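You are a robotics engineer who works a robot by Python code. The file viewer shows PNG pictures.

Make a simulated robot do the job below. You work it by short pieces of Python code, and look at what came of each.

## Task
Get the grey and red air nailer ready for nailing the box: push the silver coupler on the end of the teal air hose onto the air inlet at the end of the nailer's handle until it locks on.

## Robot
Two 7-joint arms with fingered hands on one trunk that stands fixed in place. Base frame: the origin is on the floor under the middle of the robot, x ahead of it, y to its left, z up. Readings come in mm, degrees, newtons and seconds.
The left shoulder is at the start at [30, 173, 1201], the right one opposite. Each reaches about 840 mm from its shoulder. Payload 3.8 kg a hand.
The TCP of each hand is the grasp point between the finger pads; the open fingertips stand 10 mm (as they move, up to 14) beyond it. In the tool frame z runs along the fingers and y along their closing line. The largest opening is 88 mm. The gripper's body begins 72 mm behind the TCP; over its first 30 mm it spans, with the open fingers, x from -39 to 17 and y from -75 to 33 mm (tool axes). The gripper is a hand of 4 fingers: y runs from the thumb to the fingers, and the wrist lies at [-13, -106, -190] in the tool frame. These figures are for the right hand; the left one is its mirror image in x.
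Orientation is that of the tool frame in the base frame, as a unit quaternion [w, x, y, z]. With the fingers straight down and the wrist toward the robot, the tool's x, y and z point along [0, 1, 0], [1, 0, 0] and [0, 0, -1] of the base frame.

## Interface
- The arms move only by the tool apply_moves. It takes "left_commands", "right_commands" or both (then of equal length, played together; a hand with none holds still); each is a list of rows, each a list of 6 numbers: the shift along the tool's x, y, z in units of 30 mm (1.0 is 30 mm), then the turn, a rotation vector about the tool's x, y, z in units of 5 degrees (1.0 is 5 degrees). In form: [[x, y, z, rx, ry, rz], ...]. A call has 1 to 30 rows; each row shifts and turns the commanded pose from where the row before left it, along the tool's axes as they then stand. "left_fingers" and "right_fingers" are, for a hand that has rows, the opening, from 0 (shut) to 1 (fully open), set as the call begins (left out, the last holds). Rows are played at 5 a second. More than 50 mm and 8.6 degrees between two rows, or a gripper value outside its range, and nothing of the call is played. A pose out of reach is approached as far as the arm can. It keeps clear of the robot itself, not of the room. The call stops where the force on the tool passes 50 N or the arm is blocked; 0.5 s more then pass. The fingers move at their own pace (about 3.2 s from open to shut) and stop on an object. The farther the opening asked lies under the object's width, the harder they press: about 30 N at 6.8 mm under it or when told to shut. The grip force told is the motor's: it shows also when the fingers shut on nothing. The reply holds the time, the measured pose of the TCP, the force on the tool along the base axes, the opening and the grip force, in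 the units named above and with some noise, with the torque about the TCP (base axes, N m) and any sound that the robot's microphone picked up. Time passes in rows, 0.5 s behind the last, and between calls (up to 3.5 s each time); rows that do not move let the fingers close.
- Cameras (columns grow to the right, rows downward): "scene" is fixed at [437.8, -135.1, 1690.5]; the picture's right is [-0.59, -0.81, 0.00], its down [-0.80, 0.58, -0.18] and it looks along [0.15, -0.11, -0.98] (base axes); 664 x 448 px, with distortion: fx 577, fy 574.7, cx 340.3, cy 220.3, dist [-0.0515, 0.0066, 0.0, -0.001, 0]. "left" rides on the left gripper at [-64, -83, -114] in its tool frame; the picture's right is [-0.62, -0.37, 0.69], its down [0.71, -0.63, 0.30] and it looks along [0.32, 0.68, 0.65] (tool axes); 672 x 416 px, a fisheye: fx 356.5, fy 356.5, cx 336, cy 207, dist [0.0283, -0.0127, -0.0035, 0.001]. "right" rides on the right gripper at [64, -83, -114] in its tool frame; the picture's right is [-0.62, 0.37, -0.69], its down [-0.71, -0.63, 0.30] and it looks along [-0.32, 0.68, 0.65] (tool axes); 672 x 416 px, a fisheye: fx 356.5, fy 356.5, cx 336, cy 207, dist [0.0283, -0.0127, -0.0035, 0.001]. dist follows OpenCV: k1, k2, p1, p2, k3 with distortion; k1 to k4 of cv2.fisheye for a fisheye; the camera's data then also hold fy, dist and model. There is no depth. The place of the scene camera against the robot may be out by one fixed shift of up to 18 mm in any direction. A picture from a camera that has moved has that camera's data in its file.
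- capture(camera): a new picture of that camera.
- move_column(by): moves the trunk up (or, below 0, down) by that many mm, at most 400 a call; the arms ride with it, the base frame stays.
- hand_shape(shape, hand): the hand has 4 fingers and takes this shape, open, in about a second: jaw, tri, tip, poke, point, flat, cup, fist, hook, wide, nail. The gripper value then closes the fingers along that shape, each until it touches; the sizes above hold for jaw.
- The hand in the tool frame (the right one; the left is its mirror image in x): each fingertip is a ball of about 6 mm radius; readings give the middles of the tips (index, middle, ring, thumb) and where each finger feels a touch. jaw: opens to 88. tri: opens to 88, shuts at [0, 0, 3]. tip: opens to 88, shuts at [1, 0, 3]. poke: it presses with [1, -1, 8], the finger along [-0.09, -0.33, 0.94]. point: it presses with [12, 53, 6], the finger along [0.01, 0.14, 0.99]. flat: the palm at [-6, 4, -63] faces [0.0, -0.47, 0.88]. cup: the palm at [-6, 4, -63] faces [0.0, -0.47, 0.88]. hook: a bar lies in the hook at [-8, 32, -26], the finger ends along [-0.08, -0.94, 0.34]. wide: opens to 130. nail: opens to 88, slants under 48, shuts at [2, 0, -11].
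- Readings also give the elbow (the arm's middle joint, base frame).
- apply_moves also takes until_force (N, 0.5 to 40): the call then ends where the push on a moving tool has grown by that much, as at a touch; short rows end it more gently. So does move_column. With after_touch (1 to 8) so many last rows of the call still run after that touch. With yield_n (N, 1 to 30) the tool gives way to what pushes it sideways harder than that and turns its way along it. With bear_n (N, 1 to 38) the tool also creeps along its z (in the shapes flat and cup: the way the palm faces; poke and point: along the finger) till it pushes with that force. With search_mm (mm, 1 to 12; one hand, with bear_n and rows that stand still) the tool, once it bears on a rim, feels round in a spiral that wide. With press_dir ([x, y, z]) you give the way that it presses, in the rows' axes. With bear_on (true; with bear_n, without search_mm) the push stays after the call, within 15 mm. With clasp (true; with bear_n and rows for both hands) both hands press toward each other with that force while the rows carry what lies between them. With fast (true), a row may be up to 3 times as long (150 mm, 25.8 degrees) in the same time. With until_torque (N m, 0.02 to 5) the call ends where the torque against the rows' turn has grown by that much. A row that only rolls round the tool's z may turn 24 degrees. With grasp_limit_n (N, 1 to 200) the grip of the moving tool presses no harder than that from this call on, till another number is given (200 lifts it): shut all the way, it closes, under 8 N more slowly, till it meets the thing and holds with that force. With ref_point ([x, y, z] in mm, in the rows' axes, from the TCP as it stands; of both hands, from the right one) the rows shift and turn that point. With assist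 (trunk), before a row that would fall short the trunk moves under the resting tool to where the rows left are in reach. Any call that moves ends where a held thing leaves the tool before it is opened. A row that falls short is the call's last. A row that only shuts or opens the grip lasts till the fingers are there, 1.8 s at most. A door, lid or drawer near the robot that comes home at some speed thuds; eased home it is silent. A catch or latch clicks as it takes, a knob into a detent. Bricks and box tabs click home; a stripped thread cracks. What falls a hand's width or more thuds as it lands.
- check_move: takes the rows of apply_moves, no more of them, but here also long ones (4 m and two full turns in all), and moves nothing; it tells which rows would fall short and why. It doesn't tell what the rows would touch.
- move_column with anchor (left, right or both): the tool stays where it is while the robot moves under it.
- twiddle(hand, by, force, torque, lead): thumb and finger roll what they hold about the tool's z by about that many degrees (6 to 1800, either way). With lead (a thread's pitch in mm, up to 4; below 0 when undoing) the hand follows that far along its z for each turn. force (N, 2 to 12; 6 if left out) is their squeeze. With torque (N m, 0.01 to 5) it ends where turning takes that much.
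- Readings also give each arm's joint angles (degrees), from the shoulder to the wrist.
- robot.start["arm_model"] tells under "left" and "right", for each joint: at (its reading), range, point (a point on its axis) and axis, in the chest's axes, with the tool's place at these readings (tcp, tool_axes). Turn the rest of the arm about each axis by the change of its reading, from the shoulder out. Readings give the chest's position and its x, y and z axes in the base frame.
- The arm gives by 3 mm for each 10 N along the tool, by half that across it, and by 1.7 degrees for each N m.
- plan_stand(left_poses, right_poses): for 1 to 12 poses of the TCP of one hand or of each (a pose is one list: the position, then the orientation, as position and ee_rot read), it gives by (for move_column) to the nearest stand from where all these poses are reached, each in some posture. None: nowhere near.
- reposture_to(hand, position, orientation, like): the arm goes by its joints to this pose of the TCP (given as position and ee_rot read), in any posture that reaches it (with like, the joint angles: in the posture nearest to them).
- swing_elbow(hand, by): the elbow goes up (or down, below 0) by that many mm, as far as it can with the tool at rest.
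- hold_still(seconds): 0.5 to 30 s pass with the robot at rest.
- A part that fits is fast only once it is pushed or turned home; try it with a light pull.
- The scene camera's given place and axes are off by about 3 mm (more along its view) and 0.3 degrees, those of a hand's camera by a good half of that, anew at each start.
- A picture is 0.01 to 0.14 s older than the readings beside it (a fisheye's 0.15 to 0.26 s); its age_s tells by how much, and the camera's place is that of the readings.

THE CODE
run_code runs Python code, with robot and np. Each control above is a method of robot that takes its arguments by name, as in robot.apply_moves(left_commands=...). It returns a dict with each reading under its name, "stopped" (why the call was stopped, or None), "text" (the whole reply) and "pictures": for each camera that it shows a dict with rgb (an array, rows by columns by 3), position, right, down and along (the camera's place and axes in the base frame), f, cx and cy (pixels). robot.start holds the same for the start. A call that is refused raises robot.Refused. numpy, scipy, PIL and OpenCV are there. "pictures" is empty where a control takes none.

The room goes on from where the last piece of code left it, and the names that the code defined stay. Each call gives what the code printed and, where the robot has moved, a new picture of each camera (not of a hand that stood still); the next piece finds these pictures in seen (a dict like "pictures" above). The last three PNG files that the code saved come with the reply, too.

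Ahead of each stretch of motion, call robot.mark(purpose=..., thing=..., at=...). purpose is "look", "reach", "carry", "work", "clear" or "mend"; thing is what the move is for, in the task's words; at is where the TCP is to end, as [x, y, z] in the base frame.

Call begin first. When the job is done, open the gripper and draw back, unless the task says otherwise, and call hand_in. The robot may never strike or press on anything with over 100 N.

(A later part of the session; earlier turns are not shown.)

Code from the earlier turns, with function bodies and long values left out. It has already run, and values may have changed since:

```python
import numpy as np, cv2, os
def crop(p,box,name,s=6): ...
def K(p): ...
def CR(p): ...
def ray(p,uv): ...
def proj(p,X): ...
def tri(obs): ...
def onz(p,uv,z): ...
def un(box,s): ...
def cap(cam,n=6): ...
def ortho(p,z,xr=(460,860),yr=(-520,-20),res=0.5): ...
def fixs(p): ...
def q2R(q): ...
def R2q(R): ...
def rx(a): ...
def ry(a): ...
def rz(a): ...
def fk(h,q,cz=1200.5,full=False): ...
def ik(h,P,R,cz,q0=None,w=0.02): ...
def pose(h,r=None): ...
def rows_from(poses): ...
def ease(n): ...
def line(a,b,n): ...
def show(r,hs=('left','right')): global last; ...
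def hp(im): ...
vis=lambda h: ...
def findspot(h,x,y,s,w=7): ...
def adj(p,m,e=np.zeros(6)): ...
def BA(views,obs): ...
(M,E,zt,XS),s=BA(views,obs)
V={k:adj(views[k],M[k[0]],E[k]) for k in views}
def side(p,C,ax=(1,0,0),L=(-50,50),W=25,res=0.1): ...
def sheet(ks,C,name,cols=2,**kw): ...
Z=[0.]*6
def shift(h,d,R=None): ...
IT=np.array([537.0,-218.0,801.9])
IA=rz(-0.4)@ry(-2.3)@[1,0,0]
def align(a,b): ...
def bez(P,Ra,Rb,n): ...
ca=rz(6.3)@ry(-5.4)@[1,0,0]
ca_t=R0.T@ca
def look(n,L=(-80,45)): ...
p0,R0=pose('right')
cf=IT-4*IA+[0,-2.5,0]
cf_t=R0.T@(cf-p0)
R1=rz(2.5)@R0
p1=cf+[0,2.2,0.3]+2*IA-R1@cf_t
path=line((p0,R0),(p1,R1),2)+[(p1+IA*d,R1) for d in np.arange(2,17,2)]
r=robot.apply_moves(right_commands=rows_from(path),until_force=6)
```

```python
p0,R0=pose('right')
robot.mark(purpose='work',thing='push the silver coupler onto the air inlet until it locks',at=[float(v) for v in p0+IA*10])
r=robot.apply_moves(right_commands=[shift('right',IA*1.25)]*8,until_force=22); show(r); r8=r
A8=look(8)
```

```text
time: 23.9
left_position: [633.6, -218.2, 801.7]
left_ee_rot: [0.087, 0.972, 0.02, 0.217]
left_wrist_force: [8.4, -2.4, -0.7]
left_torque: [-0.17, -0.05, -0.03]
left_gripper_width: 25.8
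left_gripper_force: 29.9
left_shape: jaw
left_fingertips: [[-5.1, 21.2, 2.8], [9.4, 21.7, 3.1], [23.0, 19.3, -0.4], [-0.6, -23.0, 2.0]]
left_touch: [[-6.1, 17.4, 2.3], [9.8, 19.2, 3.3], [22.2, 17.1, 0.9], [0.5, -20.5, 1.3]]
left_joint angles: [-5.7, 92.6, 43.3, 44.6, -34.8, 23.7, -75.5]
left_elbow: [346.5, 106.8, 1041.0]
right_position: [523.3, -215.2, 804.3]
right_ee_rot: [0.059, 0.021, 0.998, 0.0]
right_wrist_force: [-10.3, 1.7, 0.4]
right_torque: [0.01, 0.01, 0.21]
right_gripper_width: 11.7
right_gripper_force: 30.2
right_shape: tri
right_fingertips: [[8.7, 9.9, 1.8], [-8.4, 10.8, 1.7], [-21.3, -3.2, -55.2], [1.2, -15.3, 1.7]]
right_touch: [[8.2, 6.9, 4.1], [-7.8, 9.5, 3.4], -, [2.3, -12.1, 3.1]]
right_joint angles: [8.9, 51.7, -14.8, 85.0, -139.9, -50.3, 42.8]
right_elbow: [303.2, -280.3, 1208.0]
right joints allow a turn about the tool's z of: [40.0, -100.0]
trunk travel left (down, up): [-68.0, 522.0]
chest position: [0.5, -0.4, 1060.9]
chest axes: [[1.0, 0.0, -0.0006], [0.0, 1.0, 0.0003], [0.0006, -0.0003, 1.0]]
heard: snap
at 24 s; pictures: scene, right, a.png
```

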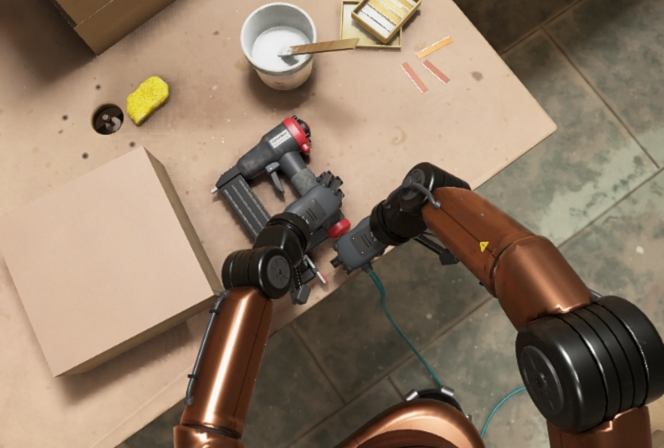

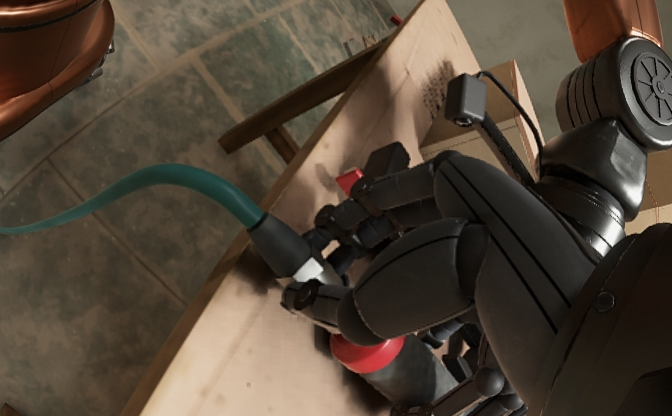

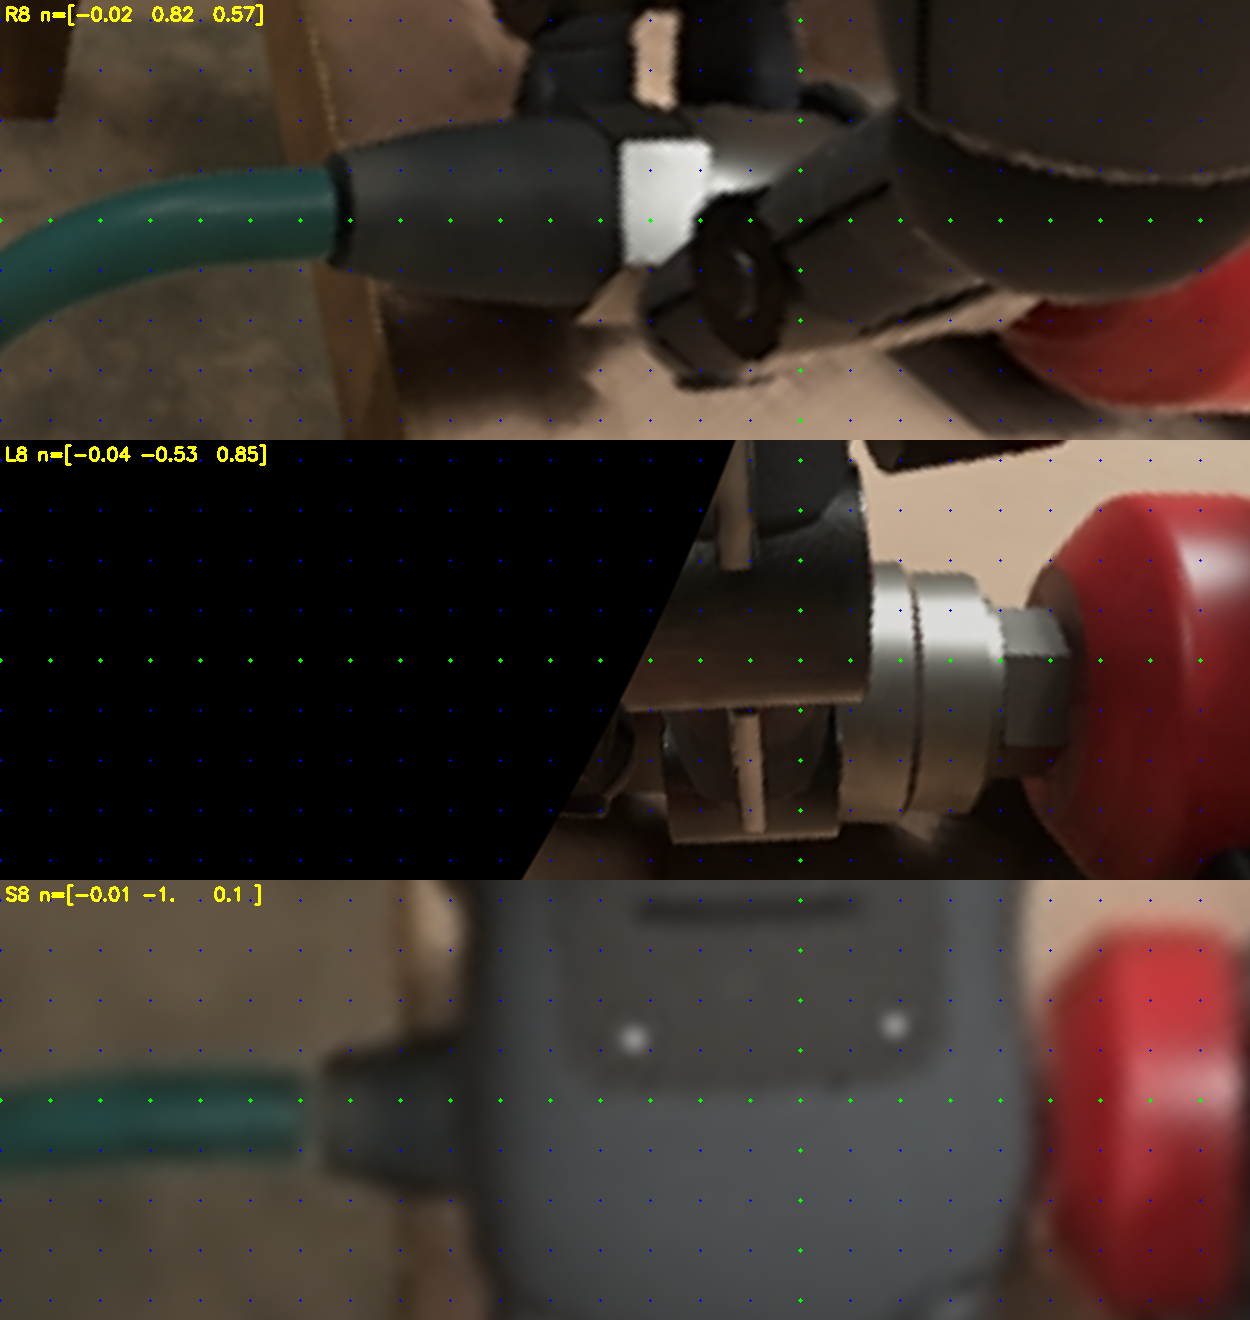

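```python
p0,R0=pose('right')
robot.mark(purpose='work',thing='light pull on the silver coupler to check the lock',at=[float(v) for v in p0-IA*6])
r=robot.apply_moves(right_commands=[shift('right',-IA*2)]*5+[Z,Z],until_force=22); show(r); r9=r
A9=look(9)
```

```text
time: 25.7
left_position: [630.9, -218.9, 801.8]
left_ee_rot: [0.087, 0.973, 0.017, 0.213]
left_wrist_force: [-1.8, 0.4, -0.9]
left_mean force: [-1.06, 0.48, -0.24]
left_torque: [-0.06, -0.08, -0.14]
left_gripper_width: 25.3
left_gripper_force: 30.0
left_shape: jaw
left_fingertips: [[-4.4, 20.1, 3.6], [9.4, 21.7, 3.1], [22.6, 20.1, 0.3], [-1.1, -23.9, 1.5]]
left_touch: [[-5.1, 17.8, 1.9], [8.3, 18.2, 2.8], [22.6, 17.2, 1.2], [-0.2, -20.5, 0.3]]
left_joint angles: [-5.6, 92.3, 43.0, 45.4, -34.9, 23.7, -75.3]
left_elbow: [345.6, 107.3, 1046.7]
right_position: [519.5, -216.1, 804.9]
right_ee_rot: [0.063, 0.025, 0.998, -0.002]
right_wrist_force: [2.6, -1.5, -1.4]
right_mean force: [3.23, -0.77, -0.98]
right_torque: [-0.02, -0.03, 0.01]
right_gripper_width: 11.2
right_gripper_force: 30.0
right_shape: tri
right_fingertips: [[8.7, 9.9, 1.8], [-7.6, 11.1, 1.9], [-21.3, -3.2, -55.2], [-0.6, -14.5, 2.0]]
right_touch: [[8.7, 7.2, 2.1], [-7.3, 7.8, 1.2], -, [-0.4, -11.8, 2.9]]
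right_joint angles: [9.2, 50.6, -14.6, 87.2, -139.1, -48.9, 41.6]
right_elbow: [296.4, -283.0, 1211.5]
right joints allow a turn about the tool's z of: [40.0, -100.0]
trunk travel left (down, up): [-68.0, 522.0]
chest position: [0.8, -0.4, 1060.9]
chest axes: [[1.0, 0.0, -0.0009], [0.0, 1.0, 0.0002], [0.0009, -0.0002, 1.0]]
at 26 s; pictures: scene, right, left, a.png
```

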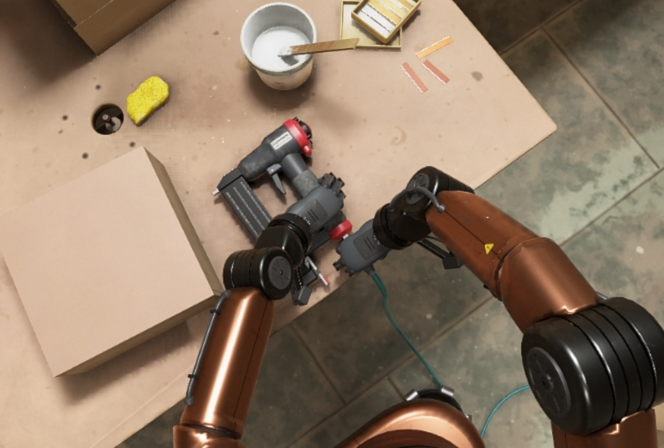

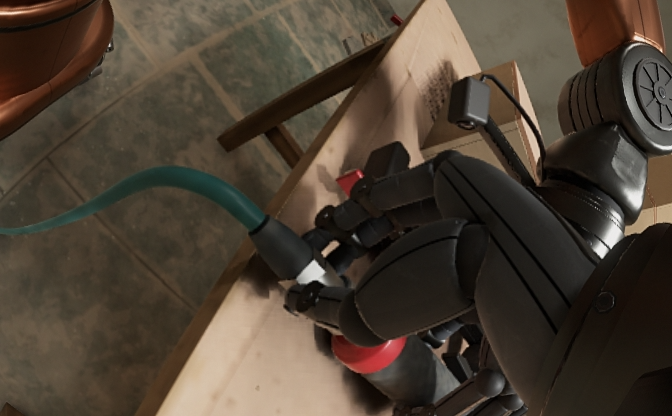

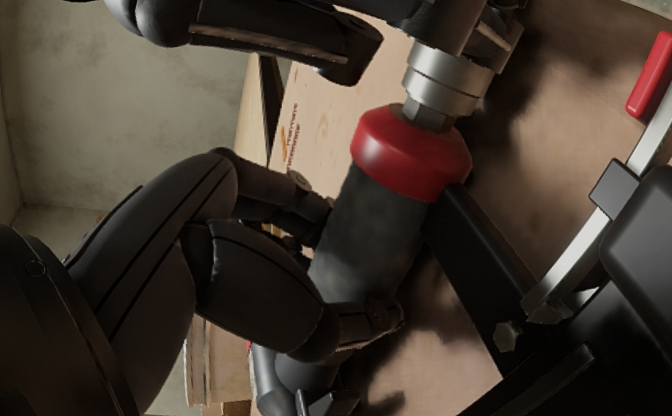

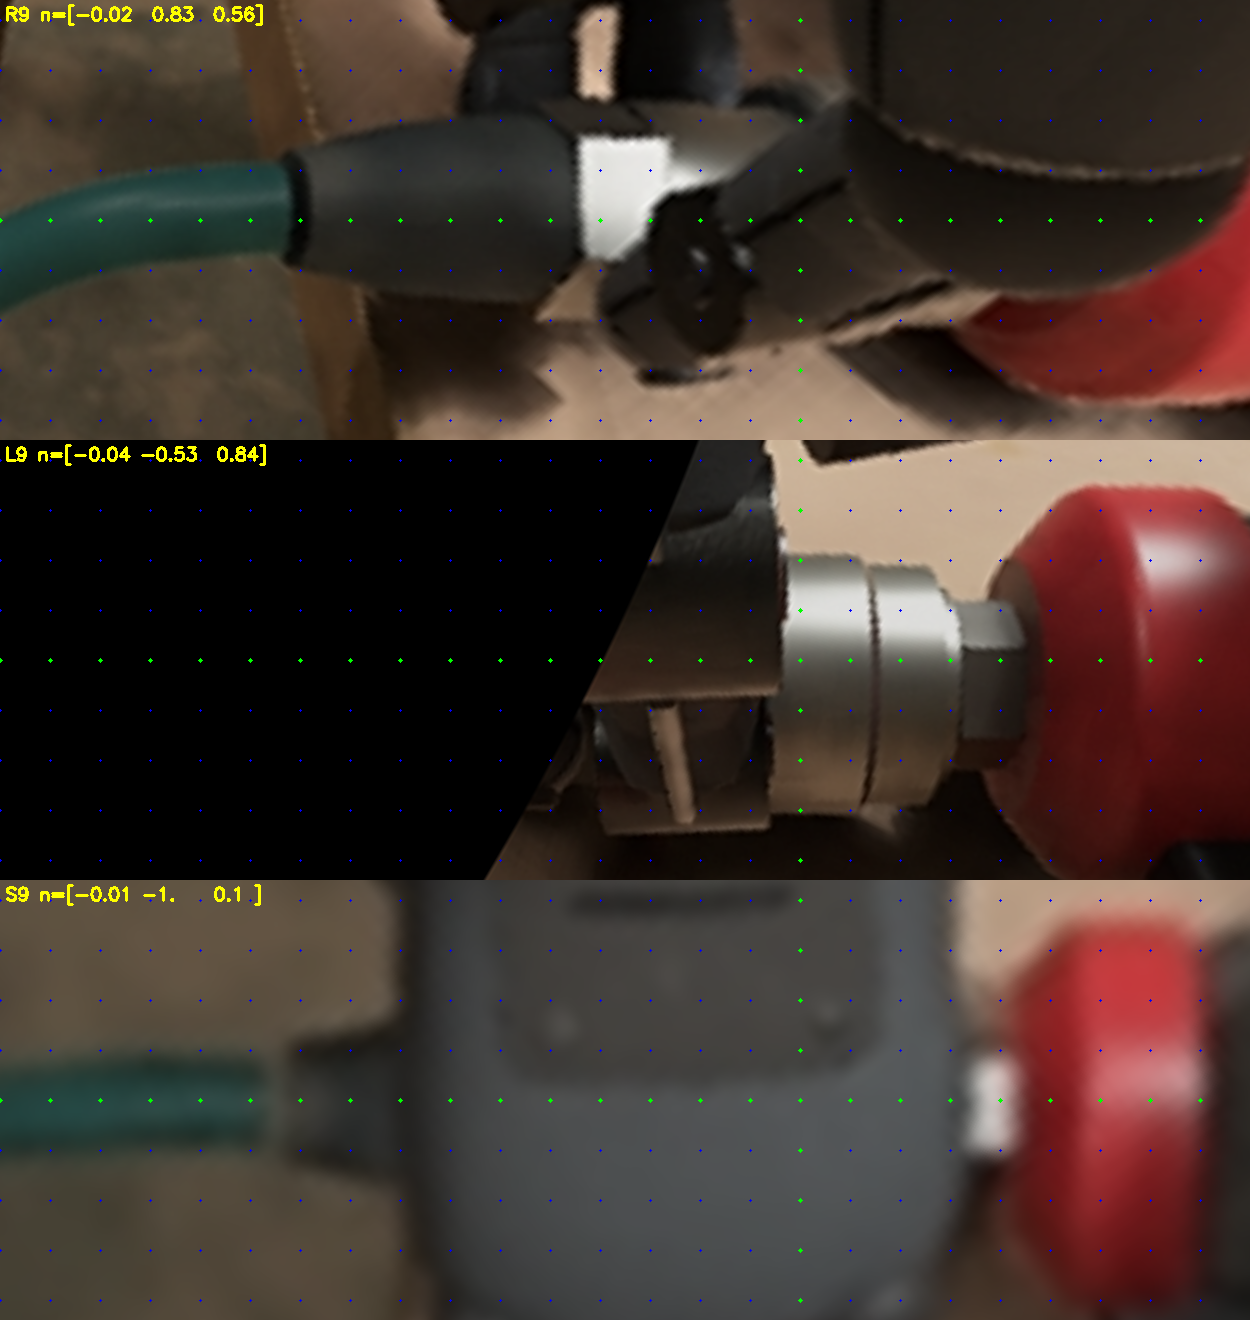

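```python
print(r8['stopped'],r9['stopped'])
p0,R0=pose('right')
robot.mark(purpose='work',thing='light pull on the silver coupler to check the lock',at=[float(v) for v in p0-IA*3])
r=robot.apply_moves(right_commands=[shift('right',-IA*2)]*2+[Z,Z]); show(r); r10=r
A10=look(10)
```

```text
None None
time: 26.6
left_position: [628.7, -218.6, 801.3]
left_ee_rot: [0.087, 0.973, 0.015, 0.212]
left_wrist_force: [-5.6, 1.0, -0.2]
left_mean force: [-5.87, 0.67, -0.76]
left_torque: [-0.08, -0.1, -0.2]
left_gripper_width: 25.3
left_gripper_force: 30.3
left_shape: jaw
left_fingertips: [[-4.4, 20.1, 3.6], [8.9, 21.1, 3.1], [22.6, 20.1, 0.3], [-2.0, -24.3, 2.4]]
left_touch: [[-5.0, 18.5, 2.9], [8.3, 17.8, 2.4], [20.7, 16.0, 1.4], [-0.6, -21.4, 1.1]]
left_joint angles: [-5.6, 92.1, 42.9, 45.8, -34.9, 23.6, -75.1]
left_elbow: [345.0, 109.5, 1044.4]
right_position: [516.9, -216.2, 804.9]
right_ee_rot: [0.065, 0.024, 0.998, -0.003]
right_wrist_force: [6.1, -0.9, -2.0]
right_mean force: [6.69, -0.67, -1.73]
right_torque: [0.02, -0.03, 0.05]
right_gripper_width: 11.1
right_gripper_force: 30.7
right_shape: tri
right_fingertips: [[8.7, 9.9, 1.8], [-7.6, 11.1, 1.9], [-21.3, -3.2, -55.2], [-0.6, -14.5, 2.0]]
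right_touch: [[8.0, 7.8, 2.8], [-7.5, 8.0, 3.3], -, [0.2, -12.1, 2.8]]
right_joint angles: [9.3, 50.3, -14.5, 87.9, -139.0, -48.5, 41.0]
right_elbow: [293.9, -283.6, 1211.0]
right joints allow a turn about the tool's z of: [40.0, -100.0]
trunk travel left (down, up): [-68.0, 522.0]
chest position: [0.7, -0.3, 1060.9]
chest axes: [[1.0, 0.0, -0.0008], [0.0, 1.0, 0.0002], [0.0008, -0.0002, 1.0]]
at 27 s; pictures: scene, a.png
```

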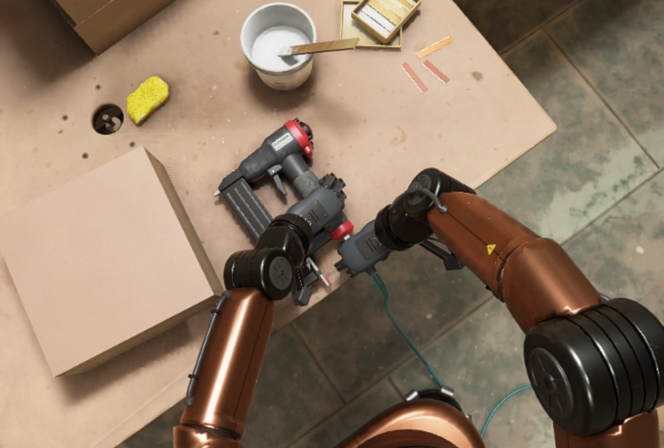

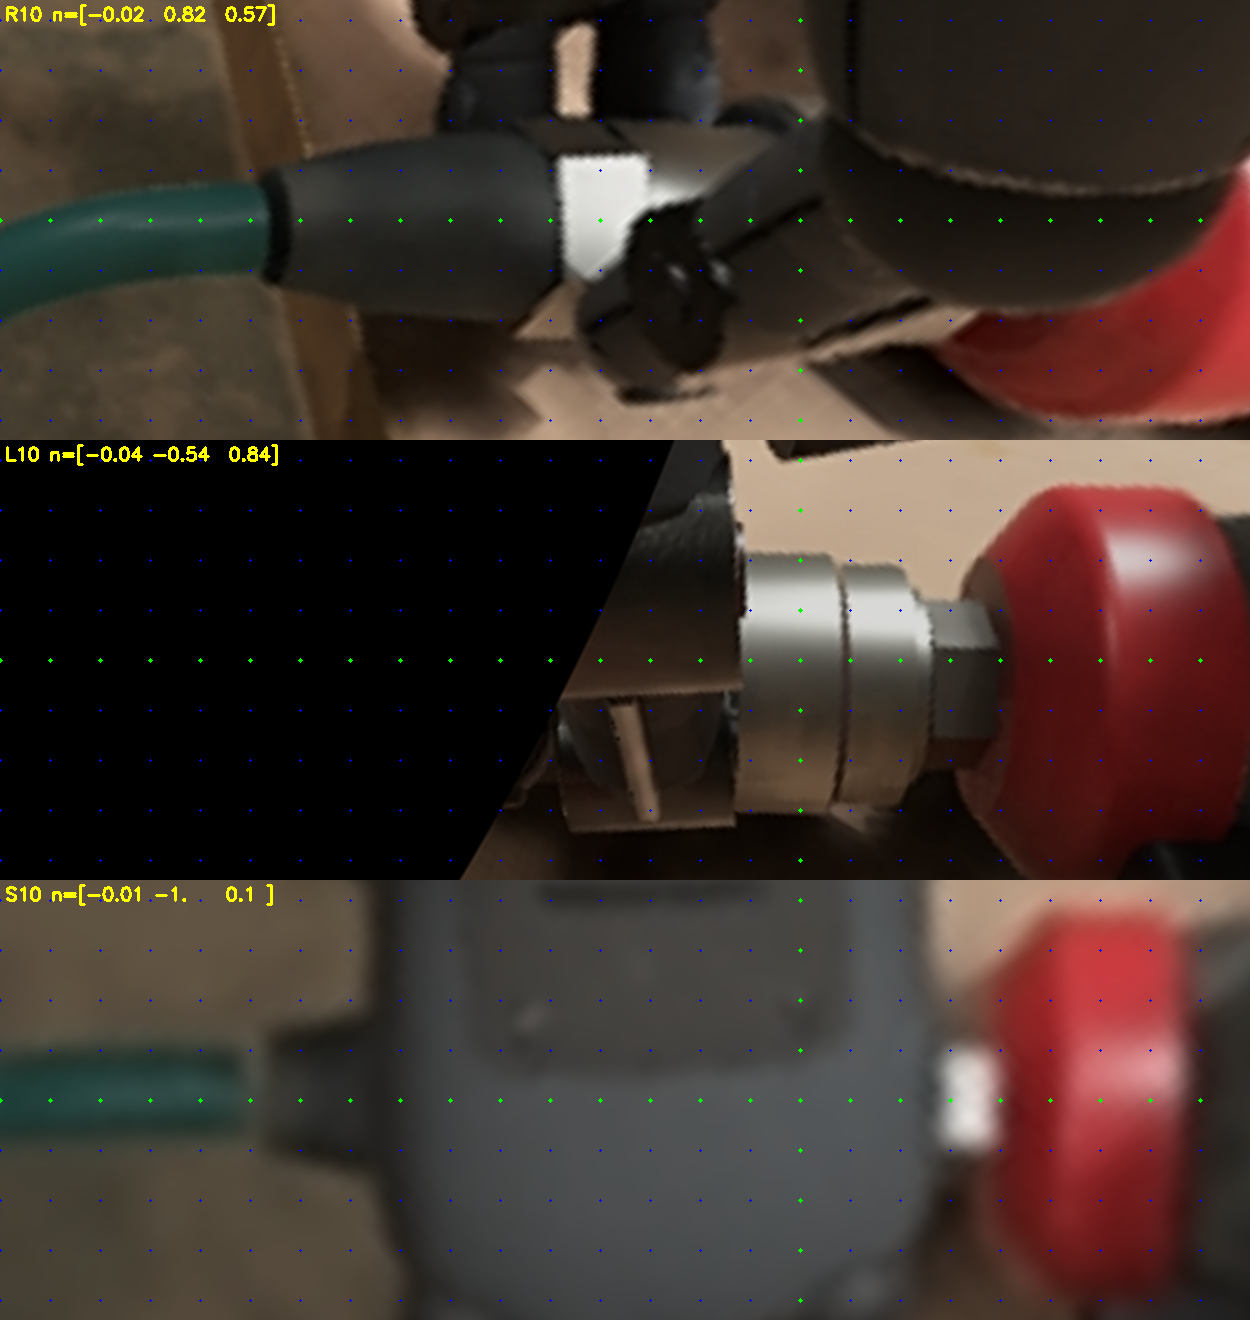

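```python
p0,R0=pose('right');pl,Rl=pose('left')
endR=p0+[-60,-110,130];endL=pl+[-50,60,150]
robot.mark(purpose='clear',thing='silver coupler and nailer handle',at=[float(v) for v in endR])
r=robot.apply_moves(right_commands=[shift('right',IA*3)]*2); last=r; print(r['right_wrist_force'],r['left_wrist_force'])
p0,R0=pose('right');pl,Rl=pose('left')
Rr=[Z]*6+rows_from(bez([p0,p0+[0,0,70],endR+[20,40,-20],endR],R0,R0,11))+[Z]*2
Lr=[Z]*8+rows_from(bez([pl,pl+[-5,0,80],endL+[20,-30,-30],endL],Rl,Rl,11))
ck=robot.check_move(left_commands=Lr,right_commands=Rr)['text'];print(ck)
if ck.startswith('every row'):
    r=robot.apply_moves(left_commands=Lr,right_commands=Rr,left_fingers=0.72,right_fingers=0.5); show(r)
    A11=look(11)
    crop(A11['scene'],(200,100,470,330),'b.png',4)
```

```text
[-0.7, 0.1, -1.3] [-1.1, -0.9, -0.4]
every row is in reach
left fingertips at the last pose, as now bent (base frame): [[574.0, -180.0, 952.0], [587.0, -181.0, 958.0], [598.0, -178.0, 966.0], [578.0, -136.0, 947.0]]
right fingertips at the last pose, as now bent (base frame): [[450.0, -315.0, 932.0], [465.0, -314.0, 934.0], [471.0, -329.0, 992.0], [457.0, -340.0, 933.0]]
time: 32.4
left_position: [577.2, -160.8, 951.3]
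left_ee_rot: [0.085, 0.973, 0.018, 0.214]
left_wrist_force: [-0.1, -0.2, -0.4]
left_torque: [0.03, 0.04, 0.04]
left_gripper_width: 62.4
left_gripper_force: 0.0
left_shape: jaw
left_fingertips: [[-4.3, 37.0, 2.4], [9.5, 38.6, 4.0], [23.3, 37.5, -0.3], [-0.4, -39.1, 2.6]]
left_joint angles: [-0.7, 60.6, 37.6, 80.2, -32.1, 18.7, -59.0]
left_elbow: [324.8, 196.7, 1191.5]
right_position: [456.4, -325.1, 935.0]
right_ee_rot: [0.062, 0.025, 0.998, -0.002]
right_wrist_force: [-0.1, -0.7, 0.4]
right_torque: [0.0, 0.02, -0.01]
right_gripper_width: 44.1
right_gripper_force: 0.0
right_shape: tri
right_fingertips: [[8.4, 28.5, 3.0], [-6.8, 28.4, 2.8], [-21.5, -6.3, -47.4], [0.5, -29.8, 1.9]]
right_joint angles: [12.5, 30.6, -21.8, 90.3, -148.1, -67.1, 43.0]
right_elbow: [215.9, -313.9, 1285.9]
left joints allow a turn about the tool's z of: [60.0, -180.0]
right joints allow a turn about the tool's z of: [70.0, -230.0]
trunk travel left (down, up): [-68.0, 522.0]
chest position: [0.8, -0.7, 1060.5]
chest axes: [[1.0, 0.0, -0.0003], [0.0, 1.0, 0.0], [0.0003, 0.0, 1.0]]
at 32 s; pictures: scene, right, left, a.png, b.png
```

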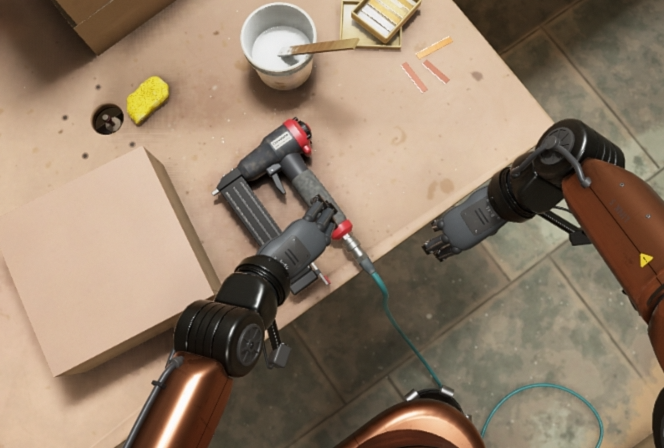

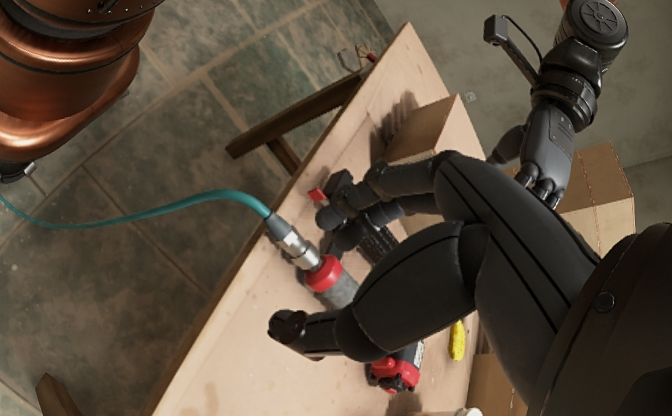

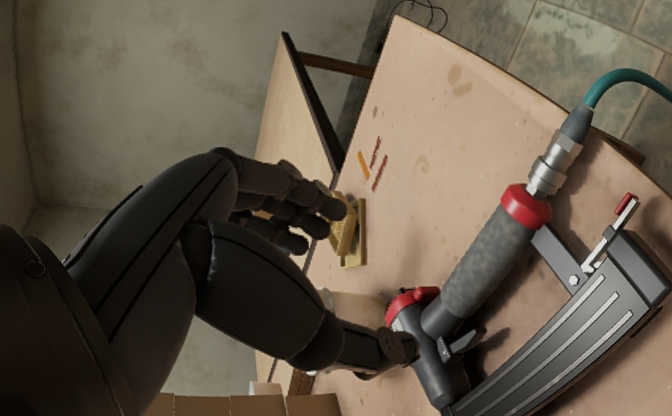

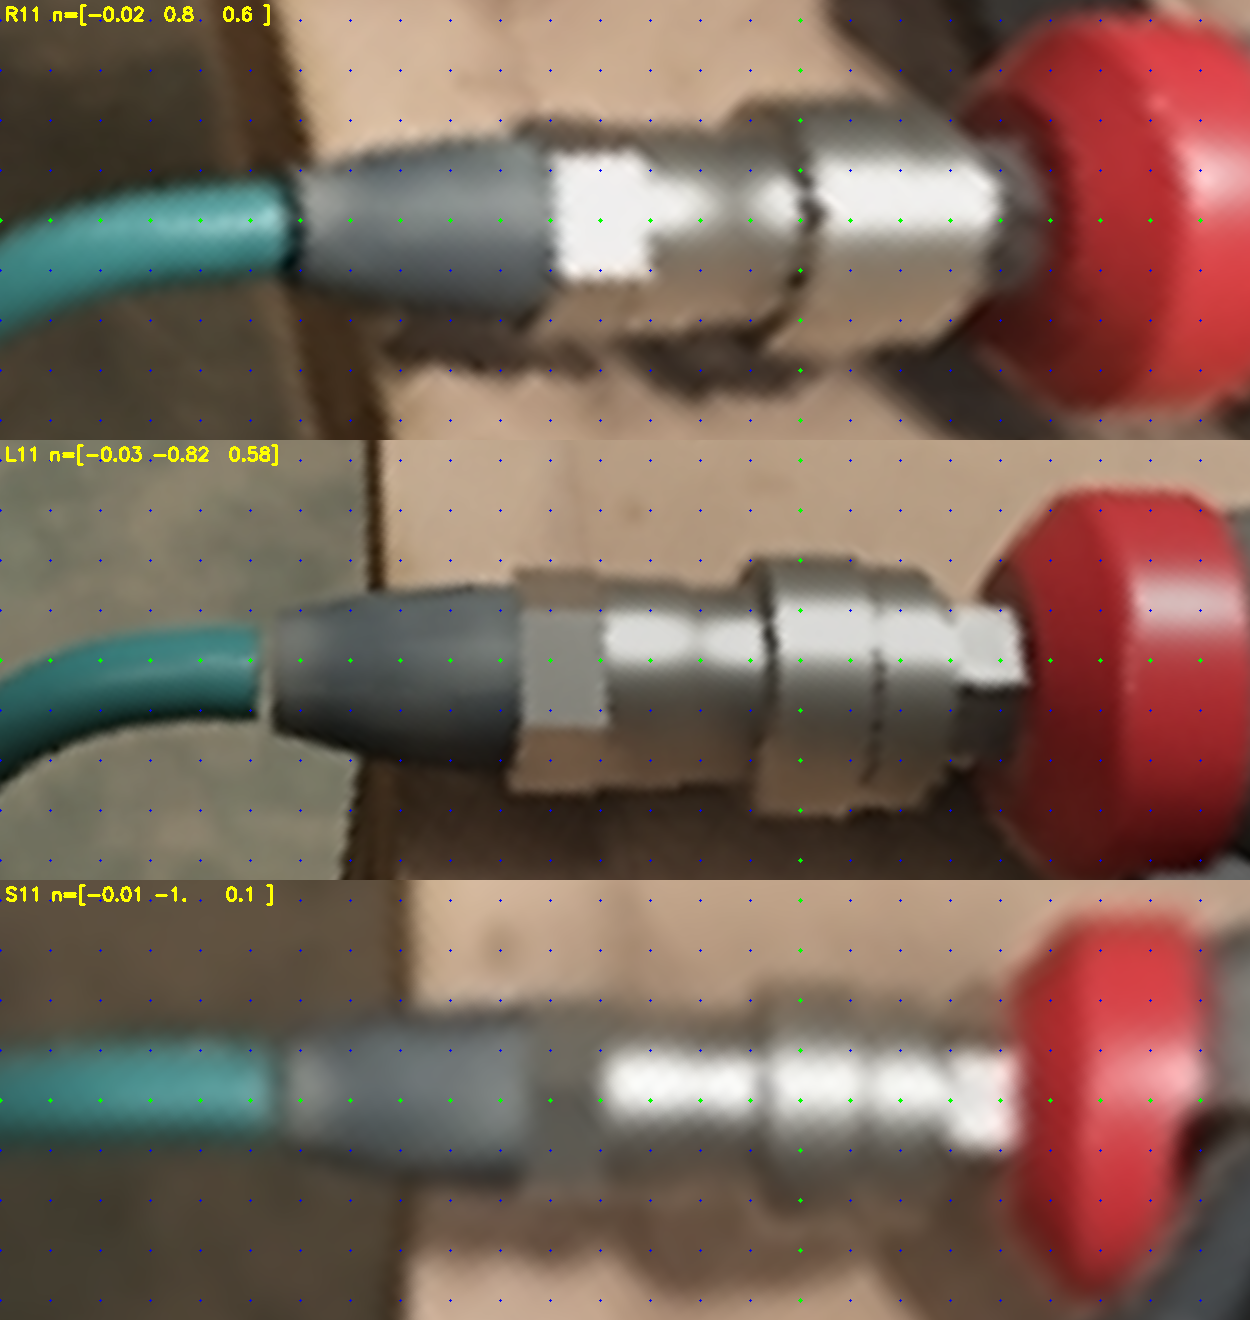

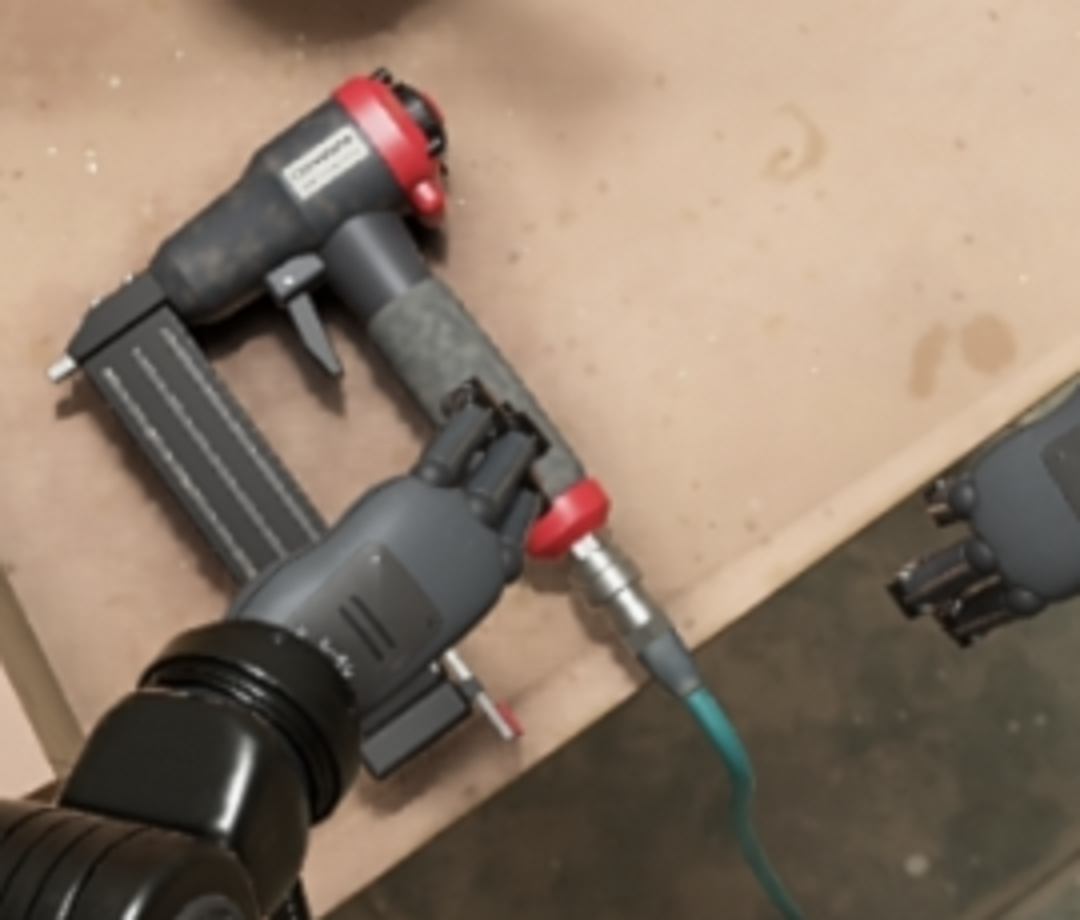

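Request:
hand_in()

```text
Handed in.
```

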